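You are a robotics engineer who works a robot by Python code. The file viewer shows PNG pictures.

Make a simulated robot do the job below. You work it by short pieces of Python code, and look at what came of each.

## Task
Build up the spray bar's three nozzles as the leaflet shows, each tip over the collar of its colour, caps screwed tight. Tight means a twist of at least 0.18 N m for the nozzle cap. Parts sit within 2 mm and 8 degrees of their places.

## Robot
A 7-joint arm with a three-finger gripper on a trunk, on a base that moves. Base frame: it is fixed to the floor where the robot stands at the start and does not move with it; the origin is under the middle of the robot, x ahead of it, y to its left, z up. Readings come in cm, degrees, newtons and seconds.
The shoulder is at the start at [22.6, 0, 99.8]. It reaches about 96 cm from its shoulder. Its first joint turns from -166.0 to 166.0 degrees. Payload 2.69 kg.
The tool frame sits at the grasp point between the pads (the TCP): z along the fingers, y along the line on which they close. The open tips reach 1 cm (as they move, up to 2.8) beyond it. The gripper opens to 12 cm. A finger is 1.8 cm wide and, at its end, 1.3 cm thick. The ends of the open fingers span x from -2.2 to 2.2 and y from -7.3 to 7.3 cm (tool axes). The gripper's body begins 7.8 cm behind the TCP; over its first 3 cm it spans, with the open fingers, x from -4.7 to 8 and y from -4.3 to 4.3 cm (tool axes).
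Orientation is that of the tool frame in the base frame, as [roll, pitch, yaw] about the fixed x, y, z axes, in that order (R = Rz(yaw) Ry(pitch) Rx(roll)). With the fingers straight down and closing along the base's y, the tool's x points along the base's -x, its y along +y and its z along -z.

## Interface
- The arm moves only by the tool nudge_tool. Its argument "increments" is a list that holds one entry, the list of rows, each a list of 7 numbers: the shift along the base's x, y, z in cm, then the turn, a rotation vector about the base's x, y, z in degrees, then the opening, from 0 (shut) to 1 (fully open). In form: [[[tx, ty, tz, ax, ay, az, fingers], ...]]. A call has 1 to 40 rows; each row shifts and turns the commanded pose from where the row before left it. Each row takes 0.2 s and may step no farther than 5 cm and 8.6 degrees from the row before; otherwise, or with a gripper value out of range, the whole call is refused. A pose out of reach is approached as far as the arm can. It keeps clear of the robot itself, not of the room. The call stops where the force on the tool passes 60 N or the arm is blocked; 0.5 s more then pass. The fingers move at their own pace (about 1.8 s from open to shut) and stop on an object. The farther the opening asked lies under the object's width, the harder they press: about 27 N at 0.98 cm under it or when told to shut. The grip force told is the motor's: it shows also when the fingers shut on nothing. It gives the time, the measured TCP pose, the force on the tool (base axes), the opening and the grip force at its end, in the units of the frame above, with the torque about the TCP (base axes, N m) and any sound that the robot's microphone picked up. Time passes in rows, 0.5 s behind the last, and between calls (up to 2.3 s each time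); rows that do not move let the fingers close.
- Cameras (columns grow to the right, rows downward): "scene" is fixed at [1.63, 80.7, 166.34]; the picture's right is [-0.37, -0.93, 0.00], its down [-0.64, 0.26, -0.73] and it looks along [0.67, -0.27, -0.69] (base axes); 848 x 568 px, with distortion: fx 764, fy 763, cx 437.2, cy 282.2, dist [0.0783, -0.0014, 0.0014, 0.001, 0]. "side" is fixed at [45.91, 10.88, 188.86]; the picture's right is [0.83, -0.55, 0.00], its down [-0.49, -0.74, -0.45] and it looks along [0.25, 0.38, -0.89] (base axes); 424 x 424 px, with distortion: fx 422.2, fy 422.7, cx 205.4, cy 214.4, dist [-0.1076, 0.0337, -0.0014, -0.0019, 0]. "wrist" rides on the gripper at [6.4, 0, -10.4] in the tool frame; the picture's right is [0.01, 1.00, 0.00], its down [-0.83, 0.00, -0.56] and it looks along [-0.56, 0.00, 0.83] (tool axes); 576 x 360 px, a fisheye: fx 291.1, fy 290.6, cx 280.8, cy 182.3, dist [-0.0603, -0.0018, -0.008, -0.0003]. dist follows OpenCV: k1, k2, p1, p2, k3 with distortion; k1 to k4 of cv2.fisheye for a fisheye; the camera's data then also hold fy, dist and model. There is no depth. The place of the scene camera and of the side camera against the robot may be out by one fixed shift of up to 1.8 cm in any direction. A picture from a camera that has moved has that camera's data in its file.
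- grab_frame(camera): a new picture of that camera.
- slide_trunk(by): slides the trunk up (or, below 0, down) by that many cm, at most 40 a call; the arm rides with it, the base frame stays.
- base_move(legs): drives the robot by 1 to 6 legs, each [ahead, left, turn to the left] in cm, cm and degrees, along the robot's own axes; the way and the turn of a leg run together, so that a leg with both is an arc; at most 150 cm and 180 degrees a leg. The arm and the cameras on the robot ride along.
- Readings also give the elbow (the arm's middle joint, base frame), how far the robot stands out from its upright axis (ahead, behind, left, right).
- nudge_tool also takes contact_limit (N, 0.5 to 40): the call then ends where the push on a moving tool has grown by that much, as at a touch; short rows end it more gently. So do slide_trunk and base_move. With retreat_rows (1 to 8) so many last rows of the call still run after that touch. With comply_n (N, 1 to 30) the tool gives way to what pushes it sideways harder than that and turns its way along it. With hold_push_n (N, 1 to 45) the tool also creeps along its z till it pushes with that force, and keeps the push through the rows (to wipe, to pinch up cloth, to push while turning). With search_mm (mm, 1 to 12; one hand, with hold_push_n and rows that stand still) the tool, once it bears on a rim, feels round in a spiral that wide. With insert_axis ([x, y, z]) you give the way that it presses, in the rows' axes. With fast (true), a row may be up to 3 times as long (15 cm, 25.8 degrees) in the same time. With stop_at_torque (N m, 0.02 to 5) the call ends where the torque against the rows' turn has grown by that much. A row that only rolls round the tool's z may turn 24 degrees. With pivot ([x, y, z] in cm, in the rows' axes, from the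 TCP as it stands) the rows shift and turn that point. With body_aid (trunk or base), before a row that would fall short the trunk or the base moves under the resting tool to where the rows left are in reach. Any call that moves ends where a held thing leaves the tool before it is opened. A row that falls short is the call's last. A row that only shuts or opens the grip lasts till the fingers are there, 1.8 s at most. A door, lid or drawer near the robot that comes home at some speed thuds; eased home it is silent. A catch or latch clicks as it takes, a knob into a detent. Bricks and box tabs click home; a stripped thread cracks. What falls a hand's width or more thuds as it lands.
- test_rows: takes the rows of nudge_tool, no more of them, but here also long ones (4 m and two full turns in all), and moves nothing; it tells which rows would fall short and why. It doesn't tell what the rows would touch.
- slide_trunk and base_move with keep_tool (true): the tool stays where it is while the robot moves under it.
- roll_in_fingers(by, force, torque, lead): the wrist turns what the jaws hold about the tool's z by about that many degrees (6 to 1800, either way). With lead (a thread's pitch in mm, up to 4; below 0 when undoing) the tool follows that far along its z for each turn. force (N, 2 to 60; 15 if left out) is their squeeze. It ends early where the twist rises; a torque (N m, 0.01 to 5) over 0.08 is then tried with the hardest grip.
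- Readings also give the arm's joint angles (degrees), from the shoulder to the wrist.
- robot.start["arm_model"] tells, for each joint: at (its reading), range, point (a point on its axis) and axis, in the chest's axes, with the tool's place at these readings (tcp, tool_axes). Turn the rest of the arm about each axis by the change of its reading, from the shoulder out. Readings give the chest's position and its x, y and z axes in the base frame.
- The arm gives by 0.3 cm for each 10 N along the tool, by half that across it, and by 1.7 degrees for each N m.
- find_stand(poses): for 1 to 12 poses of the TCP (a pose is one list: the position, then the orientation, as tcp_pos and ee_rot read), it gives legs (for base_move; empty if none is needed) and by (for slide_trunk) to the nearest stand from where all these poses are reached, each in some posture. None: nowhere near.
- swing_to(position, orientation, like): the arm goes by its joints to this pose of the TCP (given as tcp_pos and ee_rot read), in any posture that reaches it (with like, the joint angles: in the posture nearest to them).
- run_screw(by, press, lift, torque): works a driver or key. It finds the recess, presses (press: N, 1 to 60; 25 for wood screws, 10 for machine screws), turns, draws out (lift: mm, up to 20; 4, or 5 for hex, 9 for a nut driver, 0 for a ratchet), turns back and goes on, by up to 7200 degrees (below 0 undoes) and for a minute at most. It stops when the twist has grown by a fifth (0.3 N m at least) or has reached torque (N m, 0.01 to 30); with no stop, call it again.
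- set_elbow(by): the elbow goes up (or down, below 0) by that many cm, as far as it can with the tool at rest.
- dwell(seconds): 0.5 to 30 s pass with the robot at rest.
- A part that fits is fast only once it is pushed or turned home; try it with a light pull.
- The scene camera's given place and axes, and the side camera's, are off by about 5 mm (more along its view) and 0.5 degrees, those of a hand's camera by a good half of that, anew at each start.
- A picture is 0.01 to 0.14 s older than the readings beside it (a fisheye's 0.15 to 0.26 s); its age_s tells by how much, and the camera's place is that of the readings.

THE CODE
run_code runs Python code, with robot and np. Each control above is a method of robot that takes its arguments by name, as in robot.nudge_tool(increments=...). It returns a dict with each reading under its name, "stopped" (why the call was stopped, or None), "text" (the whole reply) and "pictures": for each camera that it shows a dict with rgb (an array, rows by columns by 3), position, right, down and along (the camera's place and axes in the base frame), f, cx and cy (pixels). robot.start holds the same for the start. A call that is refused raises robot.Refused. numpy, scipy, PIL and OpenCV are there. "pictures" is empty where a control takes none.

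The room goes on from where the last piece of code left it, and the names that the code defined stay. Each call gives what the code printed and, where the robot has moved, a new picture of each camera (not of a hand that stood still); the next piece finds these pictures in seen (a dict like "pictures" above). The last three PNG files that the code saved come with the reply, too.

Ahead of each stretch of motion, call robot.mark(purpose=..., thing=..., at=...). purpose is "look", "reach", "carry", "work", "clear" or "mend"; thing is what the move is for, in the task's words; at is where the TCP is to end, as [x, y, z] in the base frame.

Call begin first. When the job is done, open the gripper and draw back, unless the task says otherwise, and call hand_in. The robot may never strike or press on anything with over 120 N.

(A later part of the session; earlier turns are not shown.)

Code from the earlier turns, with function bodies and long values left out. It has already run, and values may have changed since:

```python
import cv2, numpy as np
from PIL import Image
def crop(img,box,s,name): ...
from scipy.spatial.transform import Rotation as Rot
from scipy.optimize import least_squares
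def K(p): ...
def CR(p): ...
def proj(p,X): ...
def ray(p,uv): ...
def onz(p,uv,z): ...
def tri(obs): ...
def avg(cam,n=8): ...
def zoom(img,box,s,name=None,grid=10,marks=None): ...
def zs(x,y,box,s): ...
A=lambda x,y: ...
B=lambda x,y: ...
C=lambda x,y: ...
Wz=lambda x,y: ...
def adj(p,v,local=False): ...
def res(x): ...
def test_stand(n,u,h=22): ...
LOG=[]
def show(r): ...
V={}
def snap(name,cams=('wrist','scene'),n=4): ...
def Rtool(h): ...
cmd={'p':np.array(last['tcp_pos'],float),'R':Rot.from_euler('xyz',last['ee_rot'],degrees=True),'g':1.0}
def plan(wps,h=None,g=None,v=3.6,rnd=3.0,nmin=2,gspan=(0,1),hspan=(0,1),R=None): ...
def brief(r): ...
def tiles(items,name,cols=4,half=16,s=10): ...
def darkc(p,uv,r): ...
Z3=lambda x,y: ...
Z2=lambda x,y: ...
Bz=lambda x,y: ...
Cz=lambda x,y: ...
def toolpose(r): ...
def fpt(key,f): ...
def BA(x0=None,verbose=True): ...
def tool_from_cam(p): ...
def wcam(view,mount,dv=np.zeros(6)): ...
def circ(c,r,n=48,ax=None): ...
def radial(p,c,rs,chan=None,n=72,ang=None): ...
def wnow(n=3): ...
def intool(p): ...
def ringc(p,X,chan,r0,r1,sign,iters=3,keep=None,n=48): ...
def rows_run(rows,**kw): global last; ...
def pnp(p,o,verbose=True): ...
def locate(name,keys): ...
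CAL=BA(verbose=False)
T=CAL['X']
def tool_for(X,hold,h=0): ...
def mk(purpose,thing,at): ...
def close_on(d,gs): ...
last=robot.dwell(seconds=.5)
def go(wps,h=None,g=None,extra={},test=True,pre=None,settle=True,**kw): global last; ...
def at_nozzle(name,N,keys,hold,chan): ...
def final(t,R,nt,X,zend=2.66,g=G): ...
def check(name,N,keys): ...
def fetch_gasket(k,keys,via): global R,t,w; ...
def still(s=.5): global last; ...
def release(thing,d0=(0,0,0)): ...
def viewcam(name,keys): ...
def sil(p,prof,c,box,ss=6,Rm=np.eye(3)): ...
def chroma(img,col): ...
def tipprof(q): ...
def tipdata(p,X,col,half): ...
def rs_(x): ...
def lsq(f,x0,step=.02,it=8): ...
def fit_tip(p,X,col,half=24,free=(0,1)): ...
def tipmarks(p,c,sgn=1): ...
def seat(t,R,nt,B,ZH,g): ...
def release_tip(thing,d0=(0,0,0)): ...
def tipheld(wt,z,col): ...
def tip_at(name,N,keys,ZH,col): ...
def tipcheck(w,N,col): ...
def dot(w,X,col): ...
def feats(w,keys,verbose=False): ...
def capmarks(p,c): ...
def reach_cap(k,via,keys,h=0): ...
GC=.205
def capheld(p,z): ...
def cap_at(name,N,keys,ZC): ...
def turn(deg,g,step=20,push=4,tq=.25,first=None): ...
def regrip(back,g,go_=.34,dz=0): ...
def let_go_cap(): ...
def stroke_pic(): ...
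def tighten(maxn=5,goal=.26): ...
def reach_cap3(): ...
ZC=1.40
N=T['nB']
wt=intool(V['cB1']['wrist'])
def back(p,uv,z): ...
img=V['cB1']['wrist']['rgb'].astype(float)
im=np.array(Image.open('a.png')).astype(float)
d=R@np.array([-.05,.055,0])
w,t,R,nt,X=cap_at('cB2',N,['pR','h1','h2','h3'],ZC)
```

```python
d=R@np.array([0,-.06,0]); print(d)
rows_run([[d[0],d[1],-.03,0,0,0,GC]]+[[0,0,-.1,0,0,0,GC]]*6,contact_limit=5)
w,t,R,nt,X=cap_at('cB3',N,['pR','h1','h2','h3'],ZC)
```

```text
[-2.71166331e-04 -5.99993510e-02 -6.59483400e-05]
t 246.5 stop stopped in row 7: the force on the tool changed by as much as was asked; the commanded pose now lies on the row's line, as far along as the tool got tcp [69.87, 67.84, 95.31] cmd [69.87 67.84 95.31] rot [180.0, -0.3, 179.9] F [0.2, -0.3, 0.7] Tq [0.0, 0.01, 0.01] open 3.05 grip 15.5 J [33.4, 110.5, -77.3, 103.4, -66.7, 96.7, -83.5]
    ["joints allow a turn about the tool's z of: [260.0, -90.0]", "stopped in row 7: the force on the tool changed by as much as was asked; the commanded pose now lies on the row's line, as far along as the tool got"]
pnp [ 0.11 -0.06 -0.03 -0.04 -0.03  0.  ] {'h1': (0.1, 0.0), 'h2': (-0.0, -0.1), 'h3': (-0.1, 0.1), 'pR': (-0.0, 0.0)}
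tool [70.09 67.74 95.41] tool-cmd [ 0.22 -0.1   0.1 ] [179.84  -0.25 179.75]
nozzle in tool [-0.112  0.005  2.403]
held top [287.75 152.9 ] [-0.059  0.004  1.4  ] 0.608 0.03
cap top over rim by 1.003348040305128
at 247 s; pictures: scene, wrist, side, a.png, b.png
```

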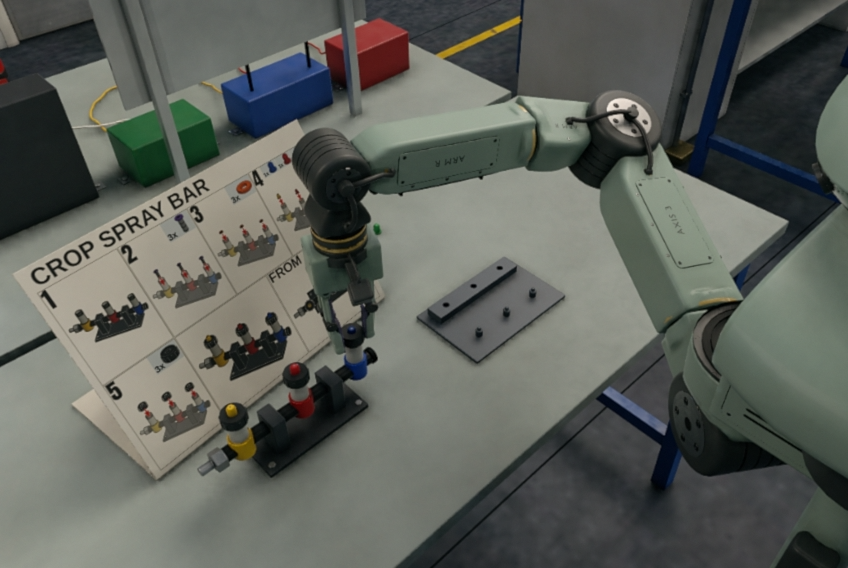

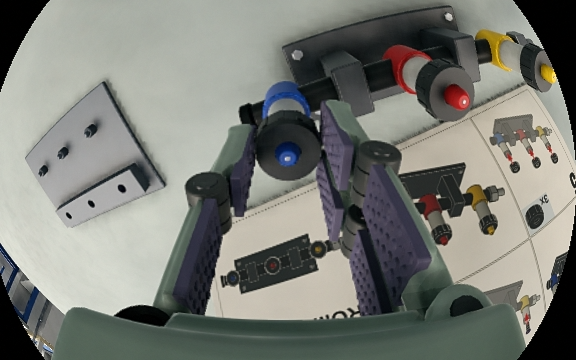

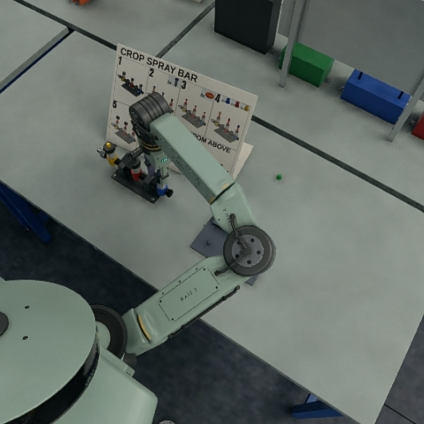

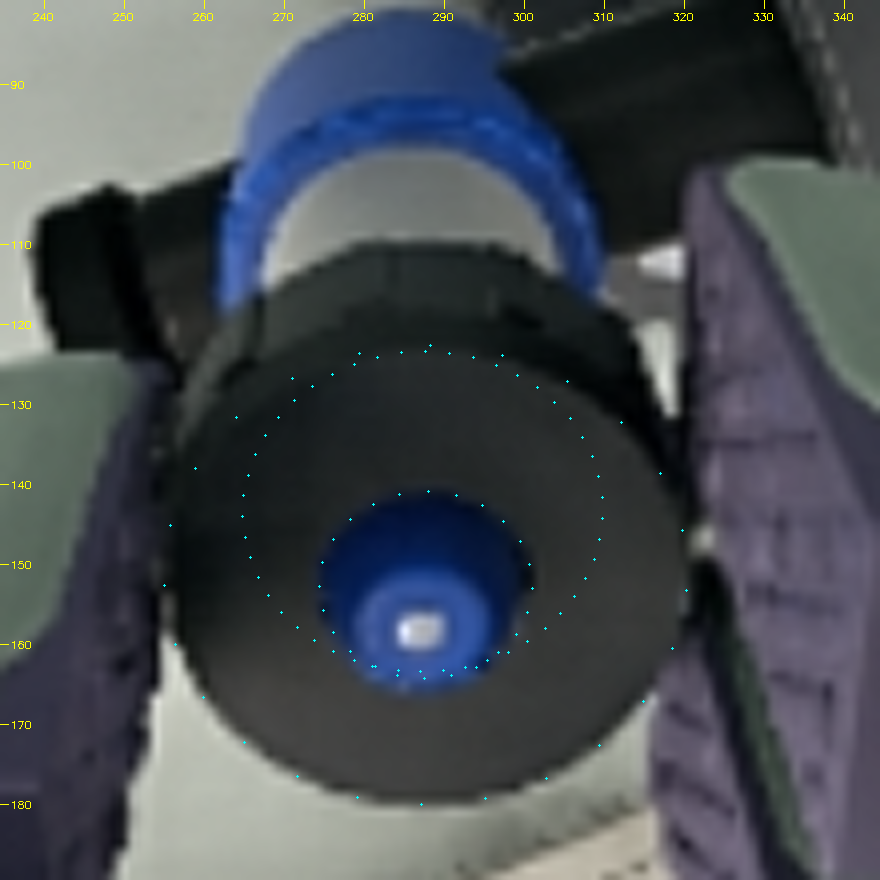

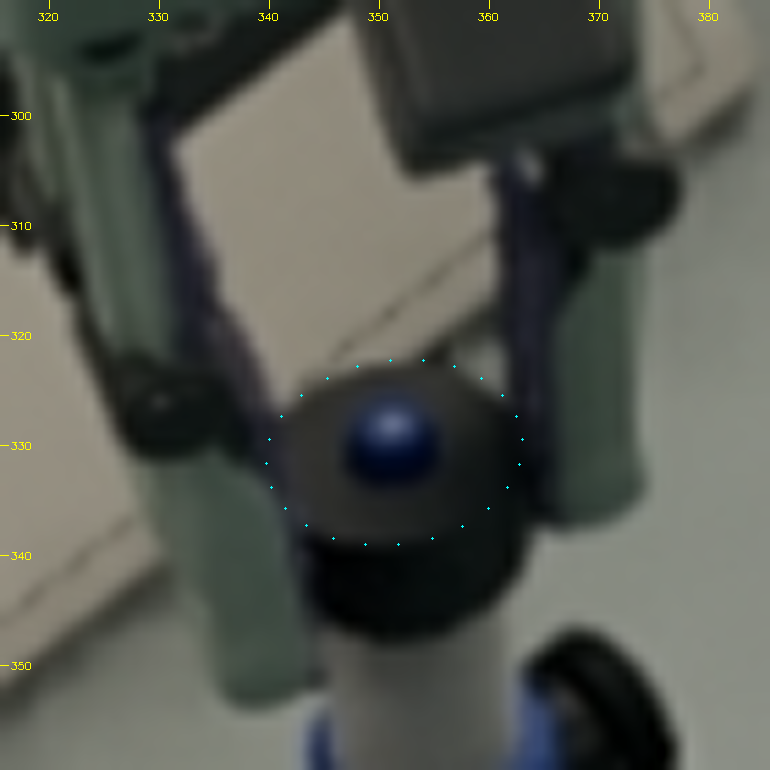

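```python
mk('work','nozzle cap on the blue nozzle',np.array(last['tcp_pos'])-[0,0,.7])
turn(236,GC,tq=.15,first=(0,0,0))
print(last['text'][-300:])
im1=stroke_pic(); Image.fromarray(im1).save('a.png')
```

```text
t 249.7 stop None tcp [70.1, 67.75, 95.23] cmd [69.87 67.84 95.31] rot [-179.9, -0.3, -60.3] F [2.5, -0.7, 3.1] Tq [0.01, 0.0, 0.01] open 3.05 grip 15.5 J [35.3, 125.1, -88.2, 103.5, -55.6, 84.0, 149.7]
    ["joints allow a turn about the tool's z of: [20.0, -330.0]"]
ts allow a turn about the tool's z of: [20.0, -330.0]
trunk travel left (down, up): [-57.6, 3.7]
robot x, y, heading: [16.42, 25.97, 22.5]
stands out: [70.2, 30.6, 30.6, 30.6]
chest position: [28.01, 31.07, 99.89]
chest axes: [[0.9236, 0.3833, 0.0001], [-0.3833, 0.9236, 0.0002], [0.0, -0.0002, 1.0]]
at 250 s; pictures: scene, wrist, side, a.png
```

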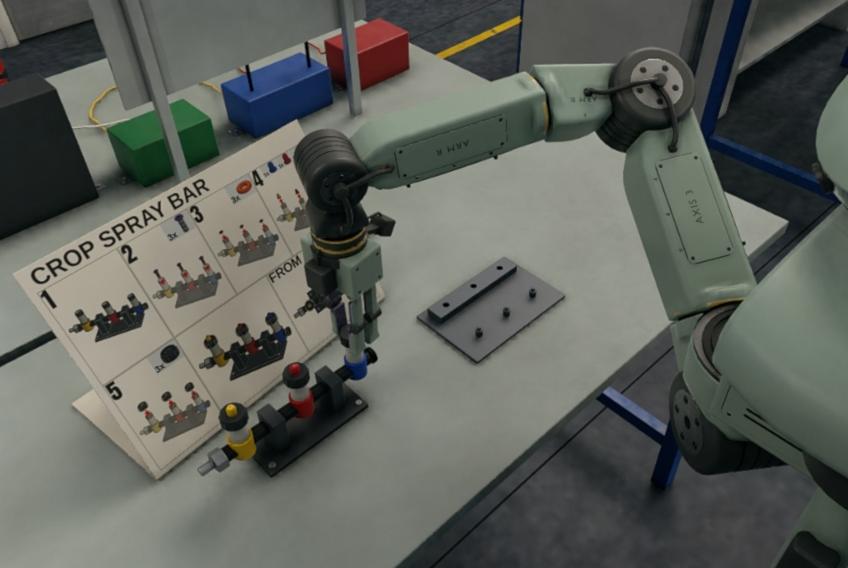

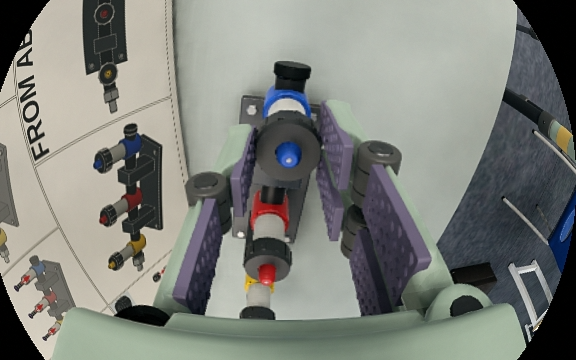

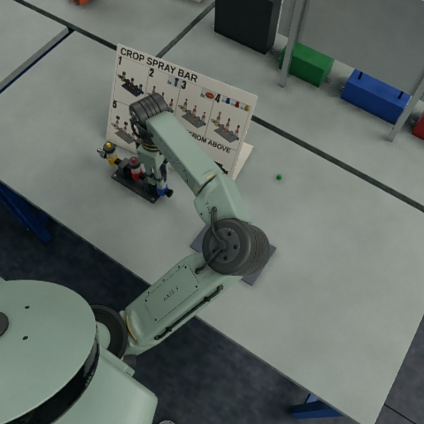

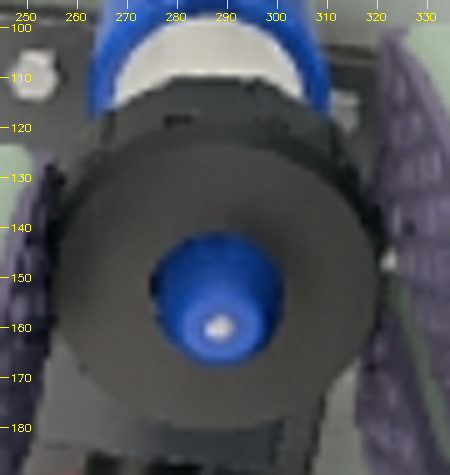

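```python
regrip(300,GC,dz=.15)
im2=stroke_pic()
if not last['stopped']:
    turn(300,GC,tq=.15)
im3=stroke_pic(); Image.fromarray(np.hstack([im1,im2,im3])).save('a.png')
```

```text
t 254.2 stop None tcp [70.0, 67.83, 95.3] cmd [69.87 67.84 95.46] rot [179.9, -0.2, -120.0] F [2.2, -1.2, 1.0] Tq [0.07, 0.06, 0.04] open 3.05 grip 16.5 J [32.1, 106.3, -74.2, 103.3, -70.0, 101.0, -142.1]
    ["joints allow a turn about the tool's z of: [320.0, -30.0]"]
t 257.7 stop None tcp [70.13, 67.87, 95.13] cmd [69.87 67.84 95.46] rot [179.9, -0.4, -60.3] F [0.3, -1.2, 3.4] Tq [-0.03, -0.02, -0.02] open 3.05 grip 16.2 J [35.1, 125.0, -88.3, 103.3, -55.5, 84.1, 149.7]
    ["joints allow a turn about the tool's z of: [20.0, -330.0]"]
at 258 s; pictures: scene, wrist, side, a.png
```

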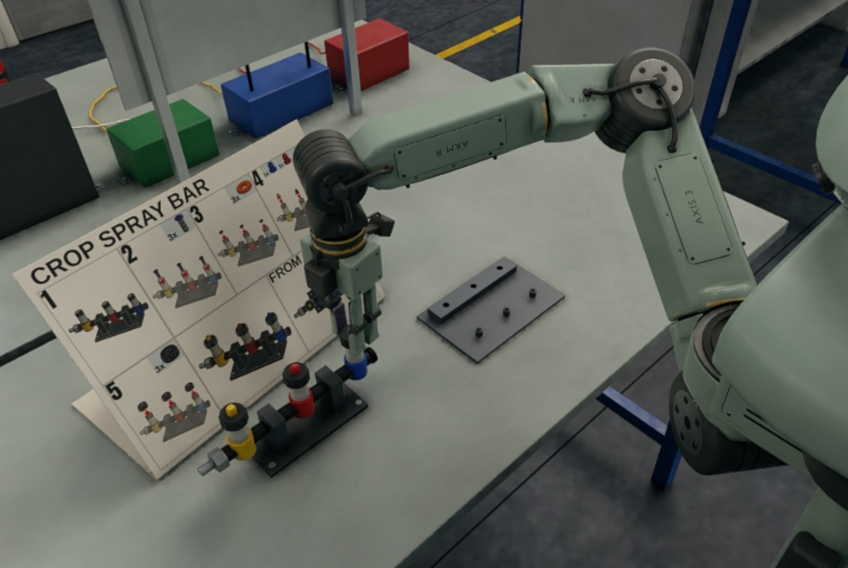

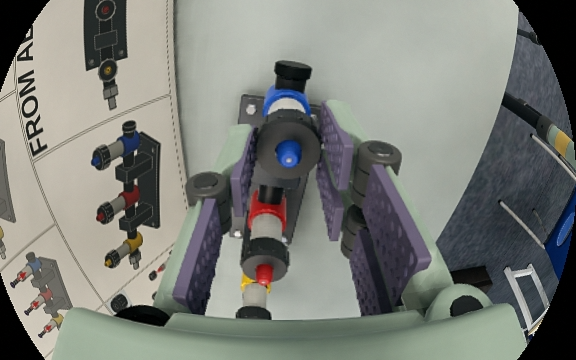

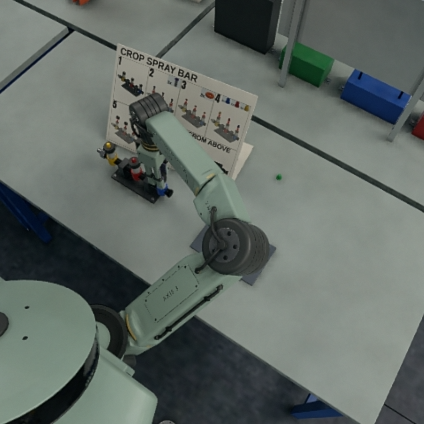

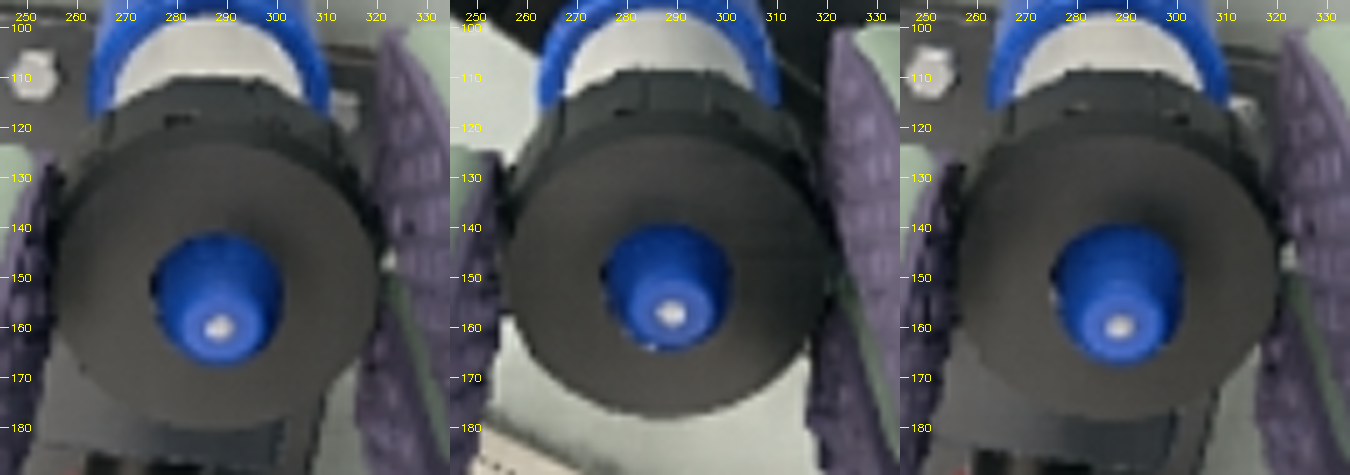

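```python
regrip(300,GC,dz=.05)
im4=stroke_pic()
if not last['stopped']:
    turn(300,GC,tq=.15)
im5=stroke_pic(); Image.fromarray(np.hstack([im3,im4,im5])).save('a.png')
```

```text
t 262.1 stop None tcp [70.13, 67.85, 95.19] cmd [69.87 67.84 95.51] rot [179.8, -0.4, -119.7] F [0.5, -1.3, -0.8] Tq [-0.01, 0.01, -0.02] open 3.05 grip 16.5 J [31.7, 104.9, -73.7, 103.4, -71.1, 101.9, -142.0]
    ["joints allow a turn about the tool's z of: [320.0, -30.0]"]
t 265.6 stop None tcp [70.03, 67.82, 94.85] cmd [69.87 67.84 95.51] rot [179.8, -0.4, -60.2] F [2.7, -0.3, 3.1] Tq [0.03, -0.02, 0.02] open 3.05 grip 16.1 J [34.9, 125.0, -88.7, 103.6, -55.6, 83.7, 149.7]
    ["joints allow a turn about the tool's z of: [20.0, -330.0]"]
at 266 s; pictures: scene, wrist, side, a.png
```

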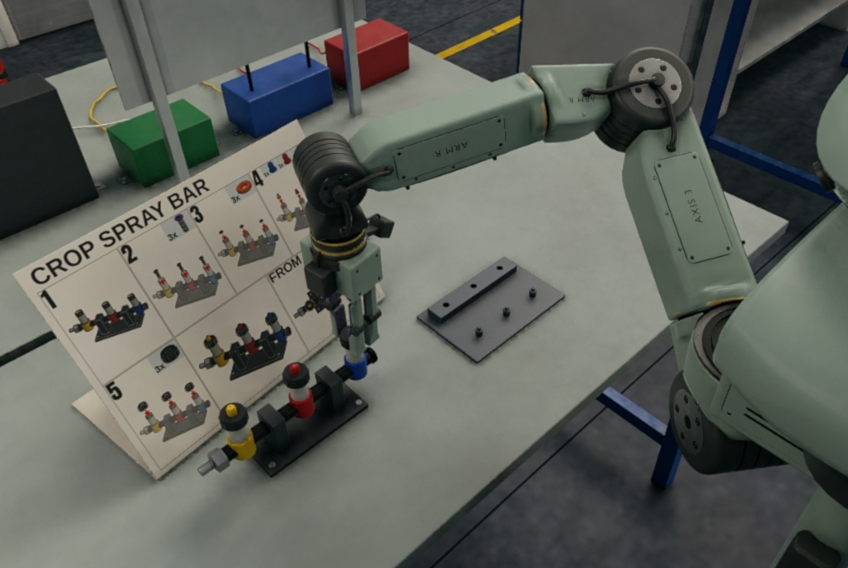

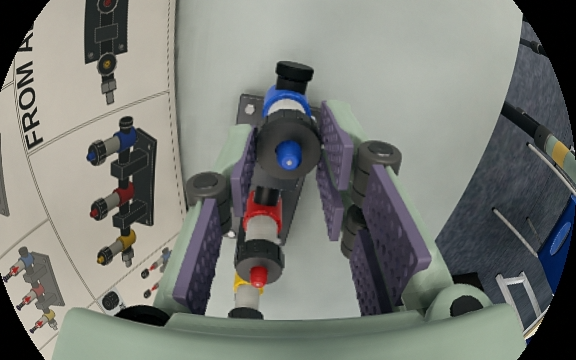

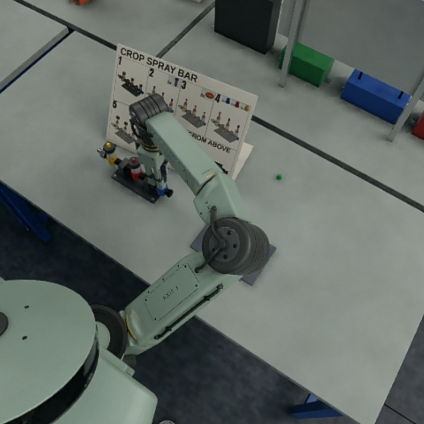

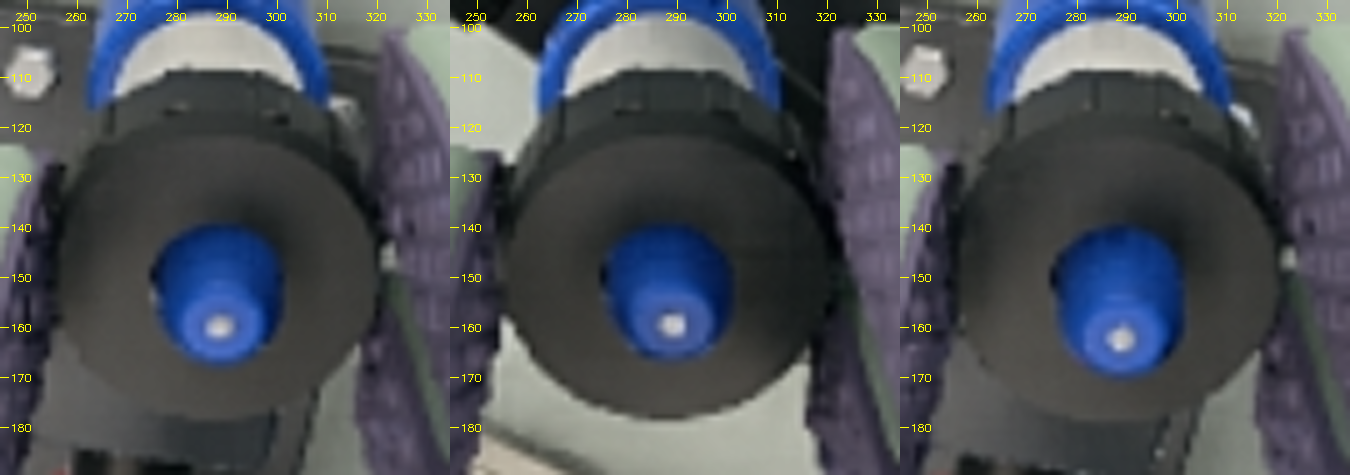

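```python
regrip(300,.1,dz=0)
im6=stroke_pic()
if not last['stopped']:
    rows_run([[0,0,0,0,0,-15,.1]]*12+[[0,0,0,0,0,-6,.1]]*21,hold_push_n=3,stop_at_torque=.17)
im7=stroke_pic(); Image.fromarray(np.hstack([im5,im6,im7])).save('a.png')
print(last['text'])
```

```text
t 269.9 stop None tcp [69.98, 67.83, 94.69] cmd [69.87 67.84 95.51] rot [180.0, -0.2, -119.7] F [2.2, -0.6, 1.0] Tq [-0.04, -0.03, 0.04] open 3.05 grip 26.8 J [32.0, 105.5, -74.4, 103.7, -70.8, 101.0, -142.1]
    ['mean force: [1.39, -0.97, 0.19]', "joints allow a turn about the tool's z of: [320.0, -30.0]"]
t 276.0 stop stopped in row 27: the torque grew by the amount asked; the commanded pose is now the measured one tcp [69.96, 67.9, 94.73] cmd [69.96 67.9  94.73] rot [-179.9, -0.3, -24.9] F [0.5, -0.3, 0.6] Tq [-0.15, 0.03, -0.09] open 3.05 grip 26.7 J [35.3, 124.8, -88.5, 104.1, -56.1, 83.2, 114.6]
    ["joints allow a turn about the tool's z of: [50.0, -290.0]", 'stopped in row 27: the torque grew by the amount asked; the commanded pose is now the measured one']
time: 276.0
tcp_pos: [69.96, 67.9, 94.73]
ee_rot: [-179.9, -0.3, -24.9]
force: [0.5, -0.3, 0.6]
torque: [-0.15, 0.03, -0.09]
opening: 3.05
grasp_force: 26.7
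joint angles: [35.3, 124.8, -88.5, 104.1, -56.1, 83.2, 114.6]
elbow: [66.85, 32.23, 120.64]
joints allow a turn about the tool's z of: [50.0, -290.0]
trunk travel left (down, up): [-57.6, 3.7]
robot x, y, heading: [16.42, 25.97, 22.5]
stands out: [72.2, 30.6, 30.6, 30.6]
chest position: [27.97, 31.04, 99.91]
chest axes: [[0.9236, 0.3835, 0.0], [-0.3835, 0.9236, 0.0001], [0.0, 0.0, 1.0]]
stopped in row 27: the torque grew by the amount asked; the commanded pose is now the measured one
at 276 s; pictures: scene, wrist, side, a.png
```

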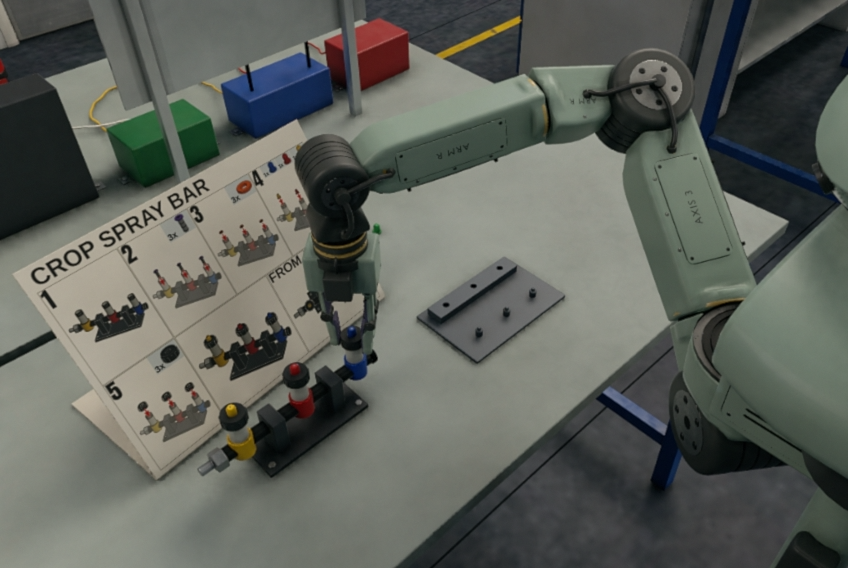

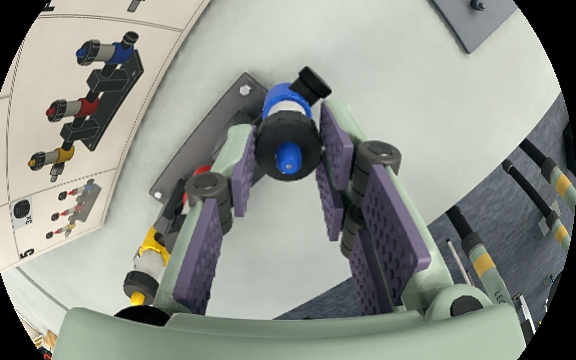

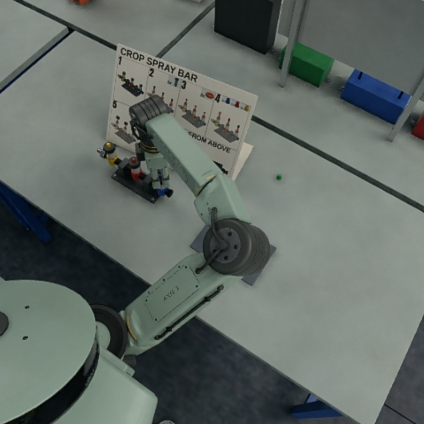

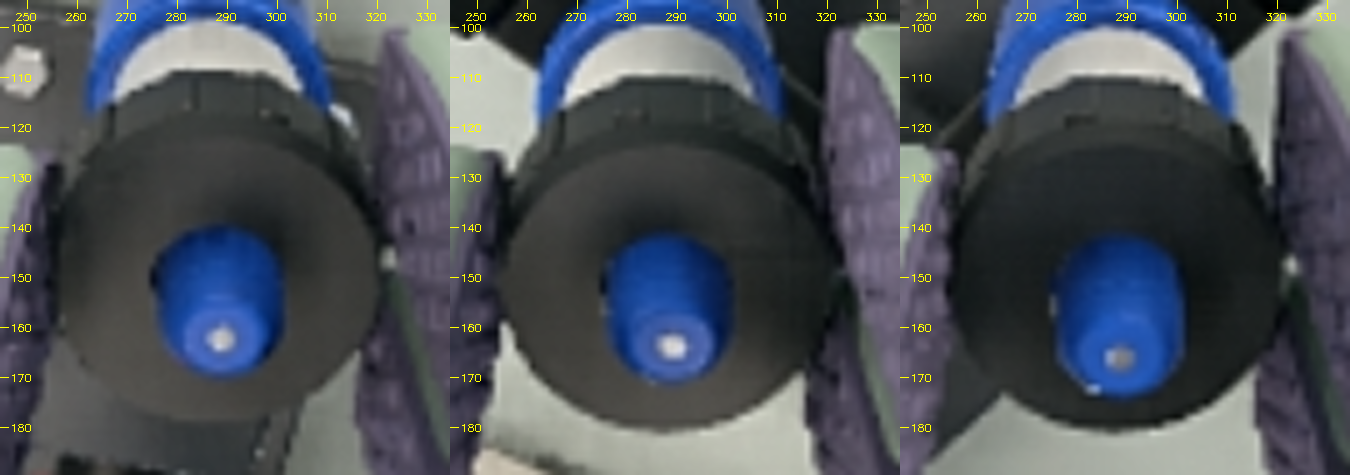

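```python
cmd['R']=Rot.from_euler('xyz',last['ee_rot'],degrees=True)
ims=[]; tighten(maxn=3)
Image.fromarray(np.hstack([im7]+ims)).save('a.png')
print(last['text'])
```

```text
t 276.8 stop None tcp [69.96, 67.9, 94.73] cmd [69.96 67.9  94.73] rot [-179.7, -0.4, -29.8] F [0.5, 0.3, -0.9] Tq [-0.07, 0.08, 0.15] open 3.05 grip 27.3 J [35.1, 122.7, -86.8, 104.1, -57.9, 85.2, 120.9]
    ["joints allow a turn about the tool's z of: [50.0, -300.0]"]
t 277.6 stop None tcp [70.0, 67.86, 94.73] cmd [69.96 67.9  94.73] rot [-180.0, -0.6, -36.1] F [0.4, 0.1, -0.4] Tq [-0.08, -0.02, 0.31] open 3.05 grip 27.1 J [34.9, 120.4, -85.2, 104.1, -59.9, 87.3, 128.2]
    ["joints allow a turn about the tool's z of: [40.0, -310.0]"]
time: 277.6
tcp_pos: [70.0, 67.86, 94.73]
ee_rot: [-180.0, -0.6, -36.1]
force: [0.4, 0.1, -0.4]
torque: [-0.08, -0.02, 0.31]
opening: 3.05
grasp_force: 27.1
joint angles: [34.9, 120.4, -85.2, 104.1, -59.9, 87.3, 128.2]
elbow: [68.32, 31.63, 118.47]
joints allow a turn about the tool's z of: [40.0, -310.0]
trunk travel left (down, up): [-57.6, 3.7]
robot x, y, heading: [16.42, 25.97, 22.5]
stands out: [71.0, 30.6, 30.6, 30.6]
chest position: [27.93, 31.02, 99.83]
chest axes: [[0.9236, 0.3834, -0.0002], [-0.3834, 0.9236, 0.0001], [0.0003, 0.0, 1.0]]
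at 278 s; pictures: scene, wrist, side, a.png
```

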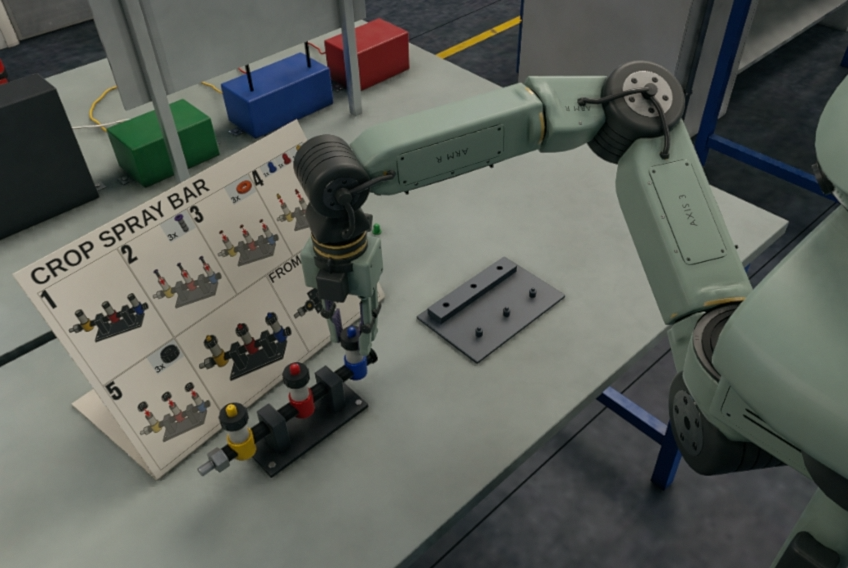

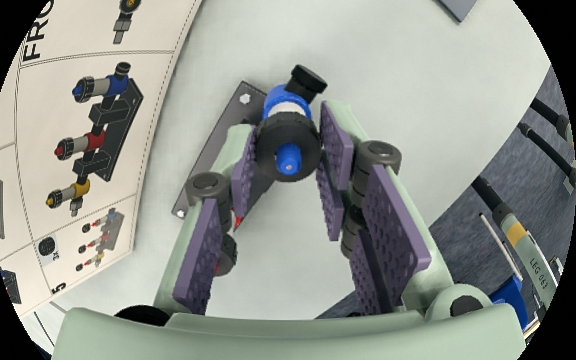

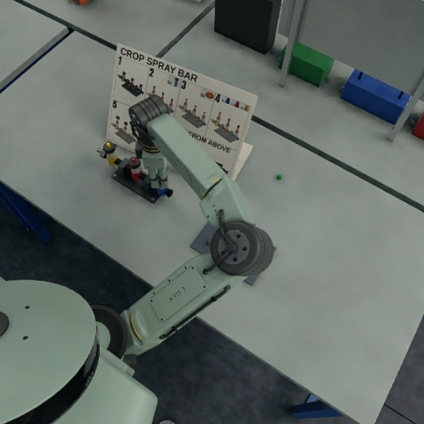

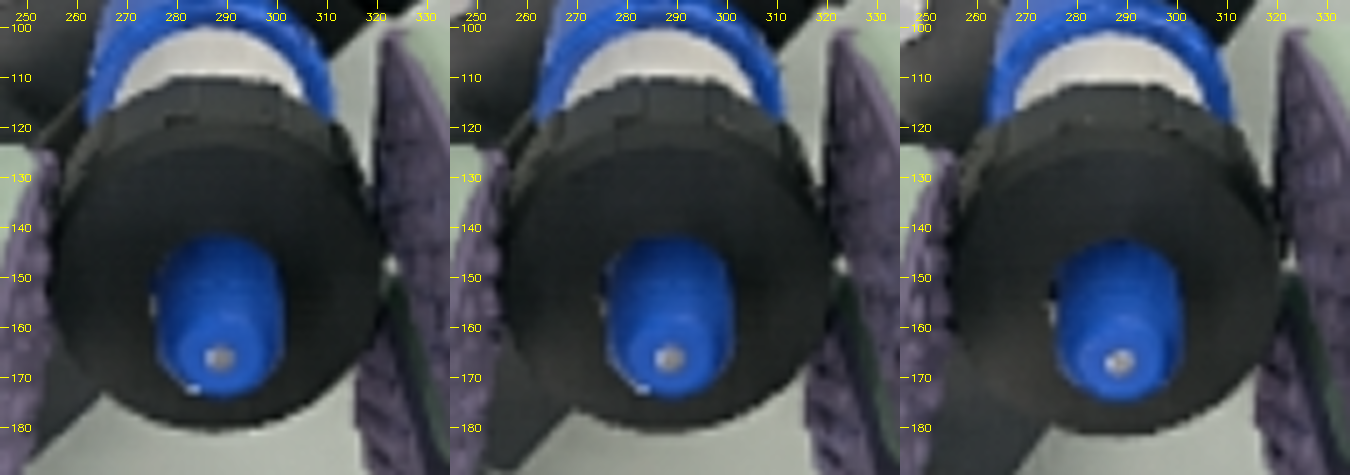

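```python
cmd['p']=np.array(last['tcp_pos'],float); cmd['R']=Rot.from_euler('xyz',last['ee_rot'],degrees=True)
p0=cmd['p'].copy(); end=np.array([68.,55.,108.])
mk('clear','nozzle cap',end)
go([p0+[0,0,8],end],g=.6,v=2.5,rnd=2.5,pre=[[0,0,0,0,0,0,.36],[0,0,.6,0,0,0,.38],[0,0,1.4,0,0,0,.38]])
snap('fin',('wrist','scene','side'),n=6)
zoom(V['fin']['scene']['rgb'],(180,300,400,490),5,'a.png')
zoom(V['fin']['side']['rgb'],(85,130,185,215),9,'b.png')
Image.fromarray(cv2.resize(V['fin']['wrist']['rgb'],None,fx=2,fy=2,interpolation=cv2.INTER_CUBIC)).save('c.png')
print(last['text'])
```

```text
t 281.1 stop None tcp [67.89, 54.93, 107.83] cmd [ 68.  55. 108.] rot [179.9, -0.4, -36.6] F [0.3, -0.1, -0.5] Tq [0.0, -0.01, 0.0] open 7.13 grip 0.1 J [52.8, 116.6, -57.4, 107.3, -53.2, 109.5, 127.9]
    ["joints allow a turn about the tool's z of: [50.0, -300.0]"]
time: 281.1
tcp_pos: [67.89, 54.93, 107.83]
ee_rot: [179.9, -0.4, -36.6]
force: [0.3, -0.1, -0.5]
torque: [0.0, -0.01, 0.0]
opening: 7.13
grasp_force: 0.1
joint angles: [52.8, 116.6, -57.4, 107.3, -53.2, 109.5, 127.9]
elbow: [65.7, 21.77, 117.5]
joints allow a turn about the tool's z of: [50.0, -300.0]
trunk travel left (down, up): [-57.6, 3.7]
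robot x, y, heading: [16.42, 25.97, 22.5]
stands out: [64.1, 30.6, 30.6, 30.6]
chest position: [27.91, 31.02, 99.8]
chest axes: [[0.9236, 0.3834, 0.0], [-0.3834, 0.9236, 0.0], [0.0, -0.0001, 1.0]]
at 281 s; pictures: scene, wrist, side, a.png, b.png, c.png
```

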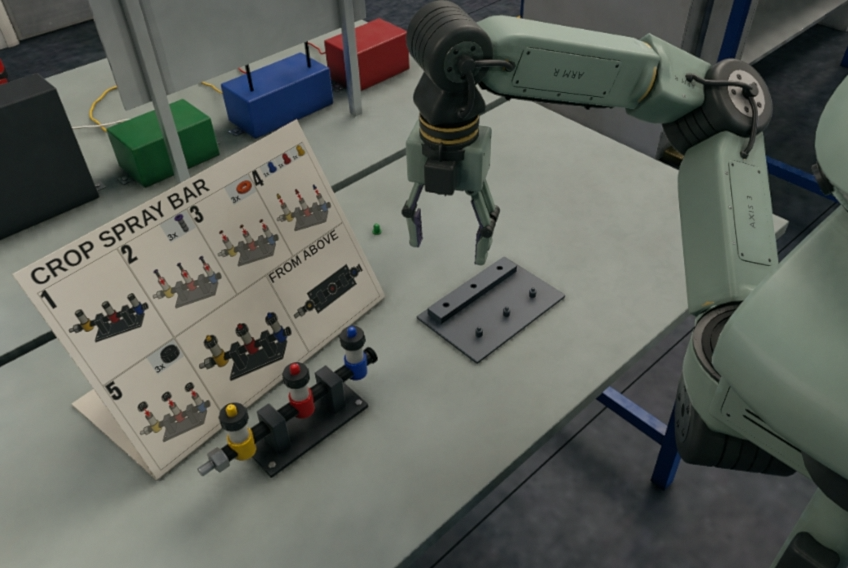

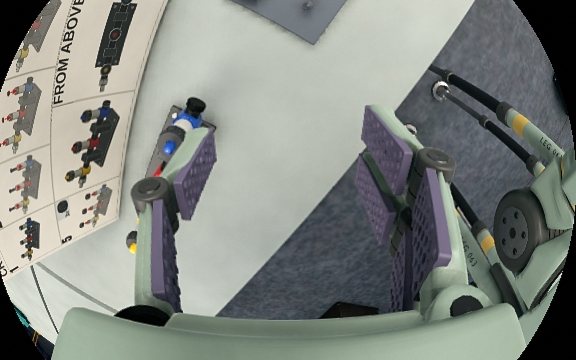

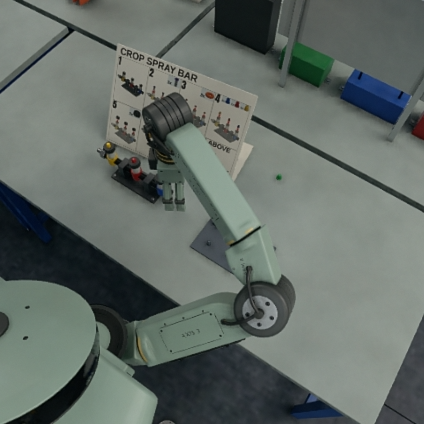

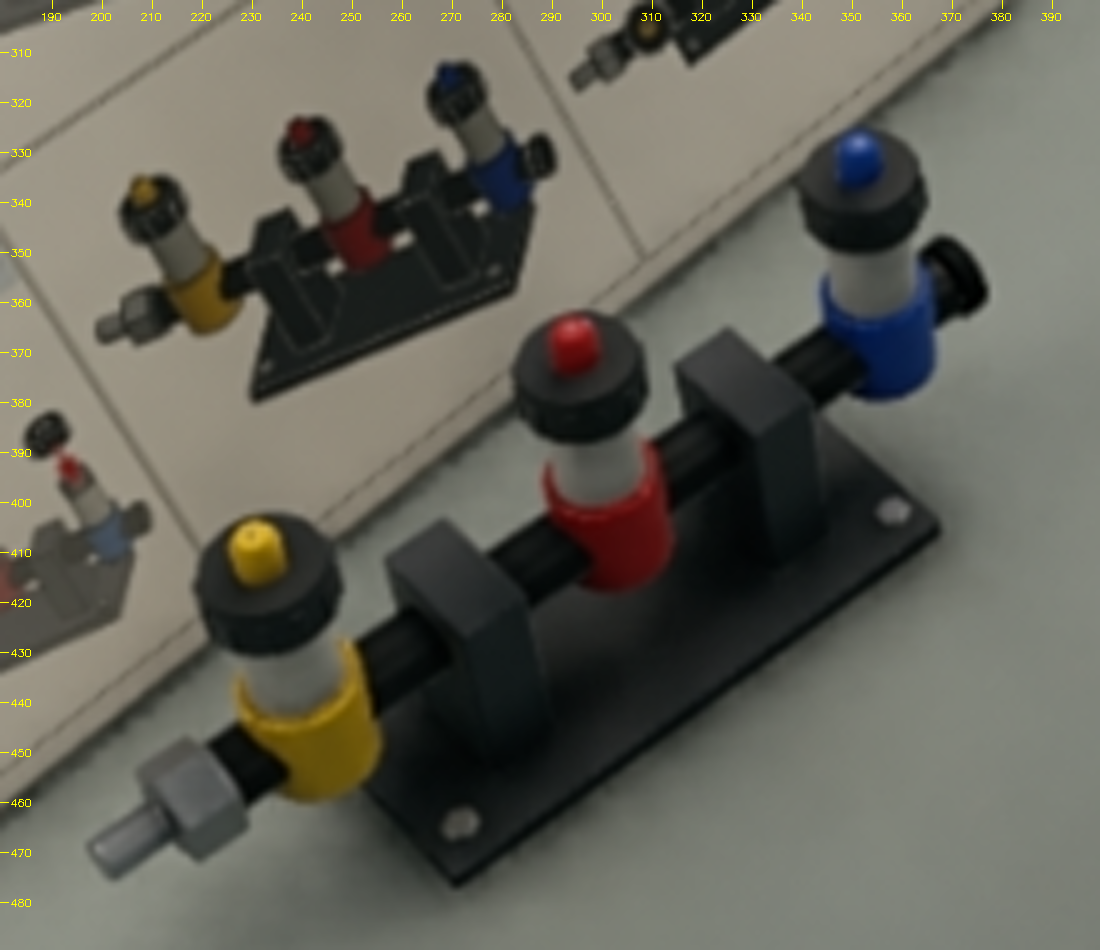

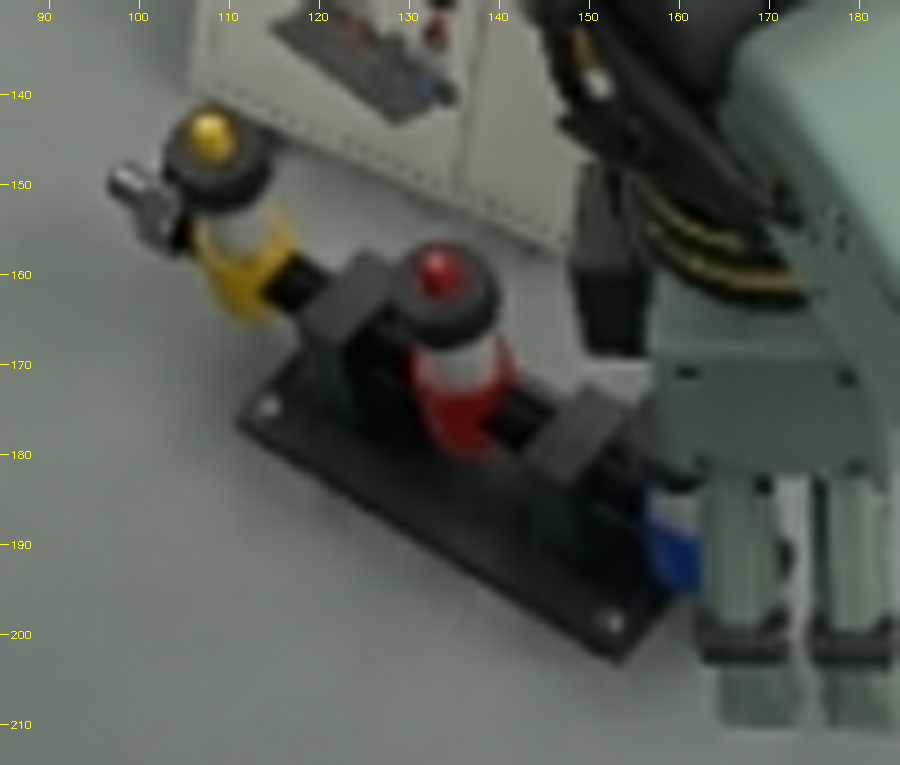

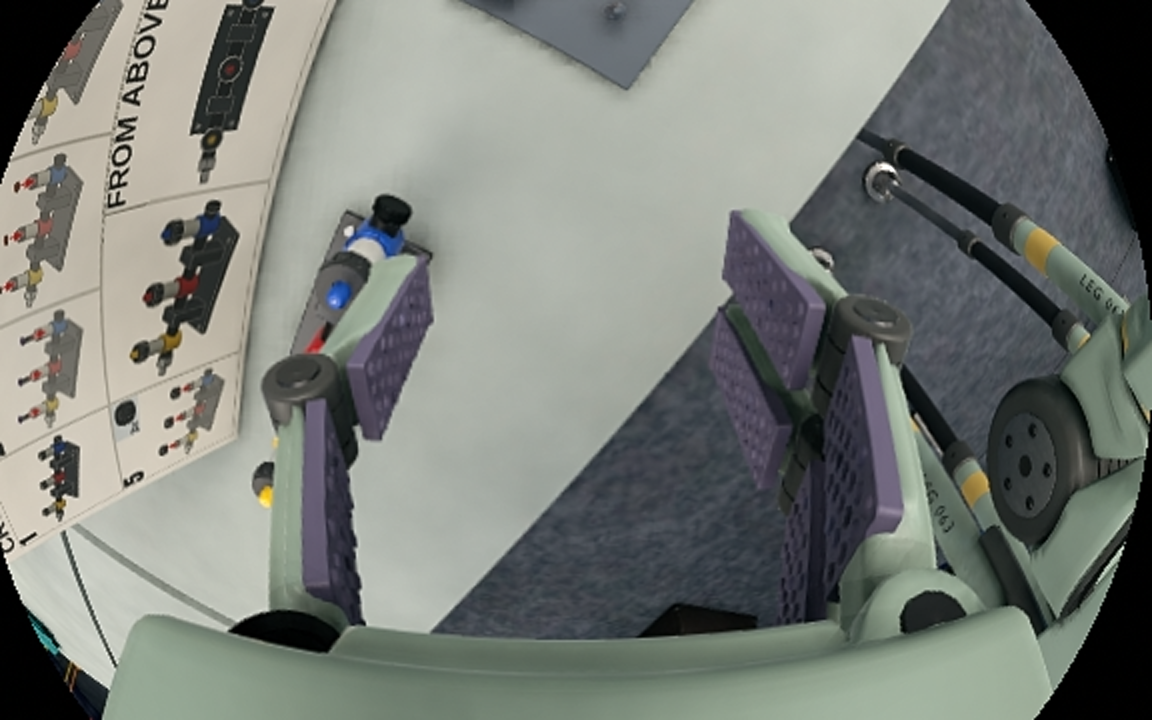

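```python
s0=robot.start['pictures']['scene']['rgb']; s1=V['fin']['scene']['rgb']
Image.fromarray(np.vstack([s0,s1]).astype(np.uint8)).save('a.png')
mk_=np.vstack([proj(CAL['S'],circ(T[k]+[0,0,.33],1.5,24)) for k in ('nY','nR','nB')])
zoom(s1,(205,310,385,450),6,'b.png',marks=mk_)
```

```text
at 281 s; pictures: a.png, b.png
```

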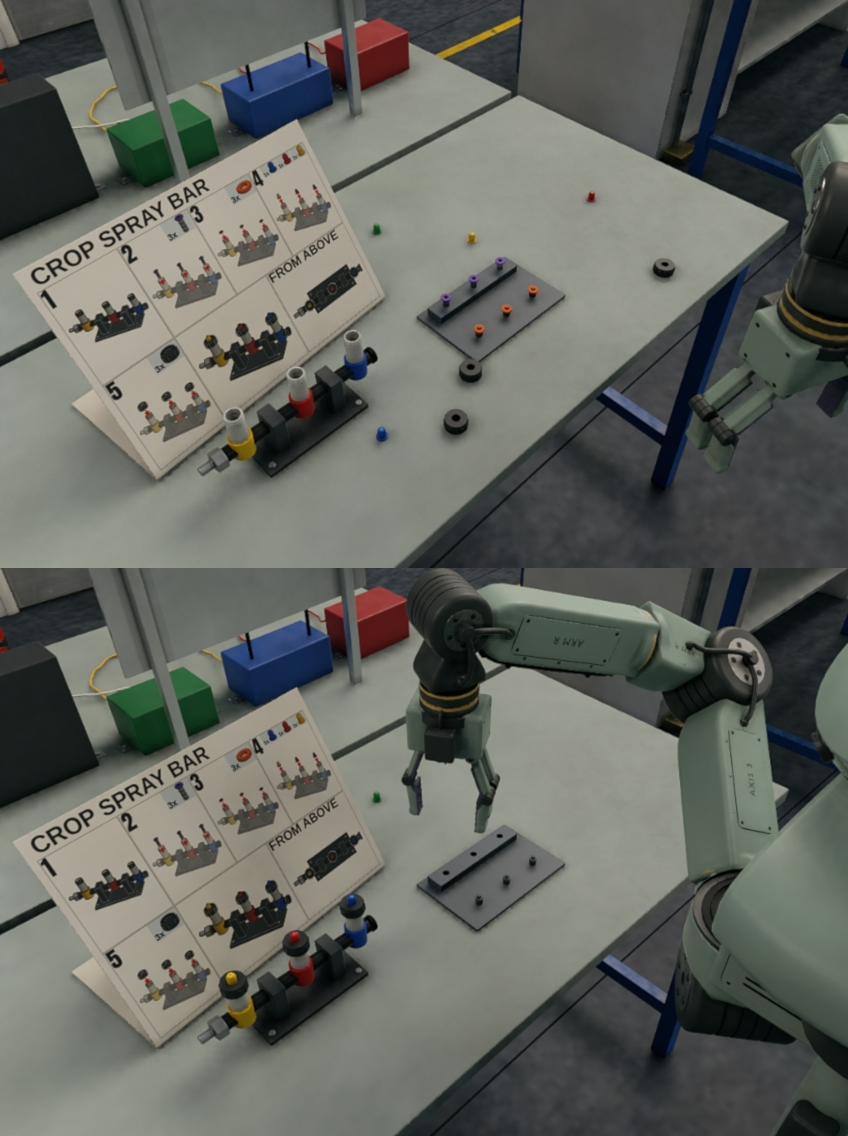

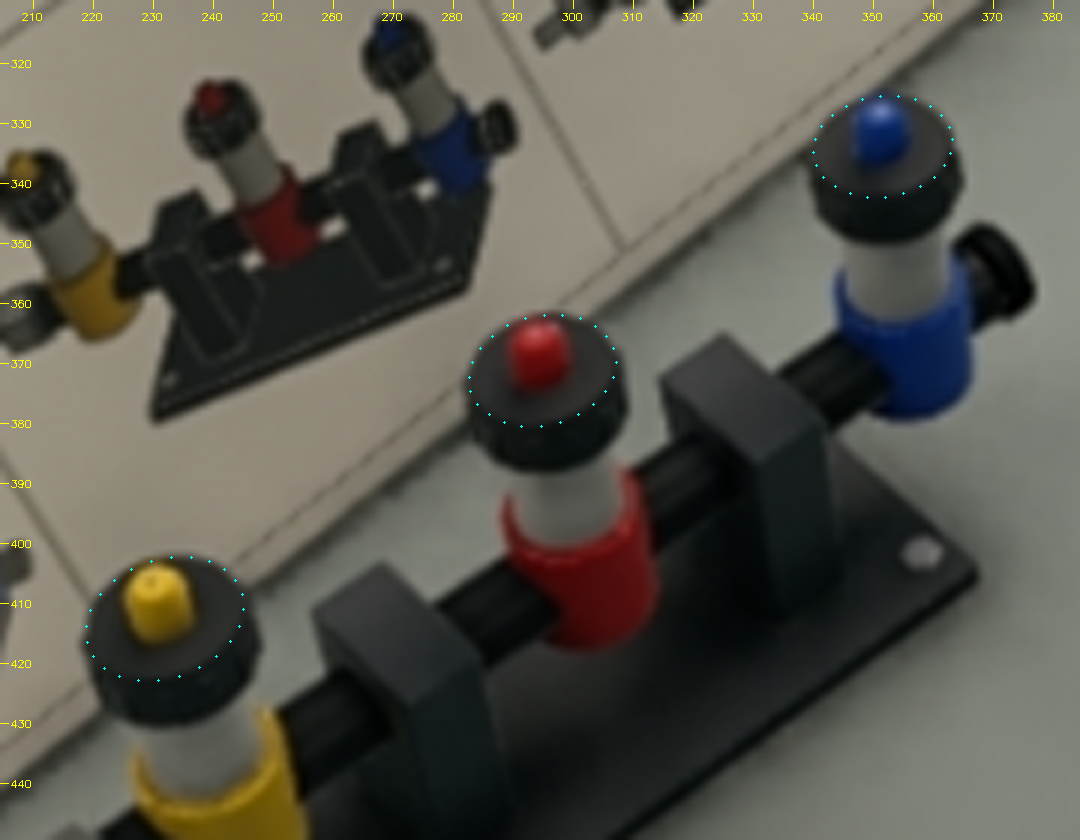

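Request:
hand_in()

```text
Handed in.
```

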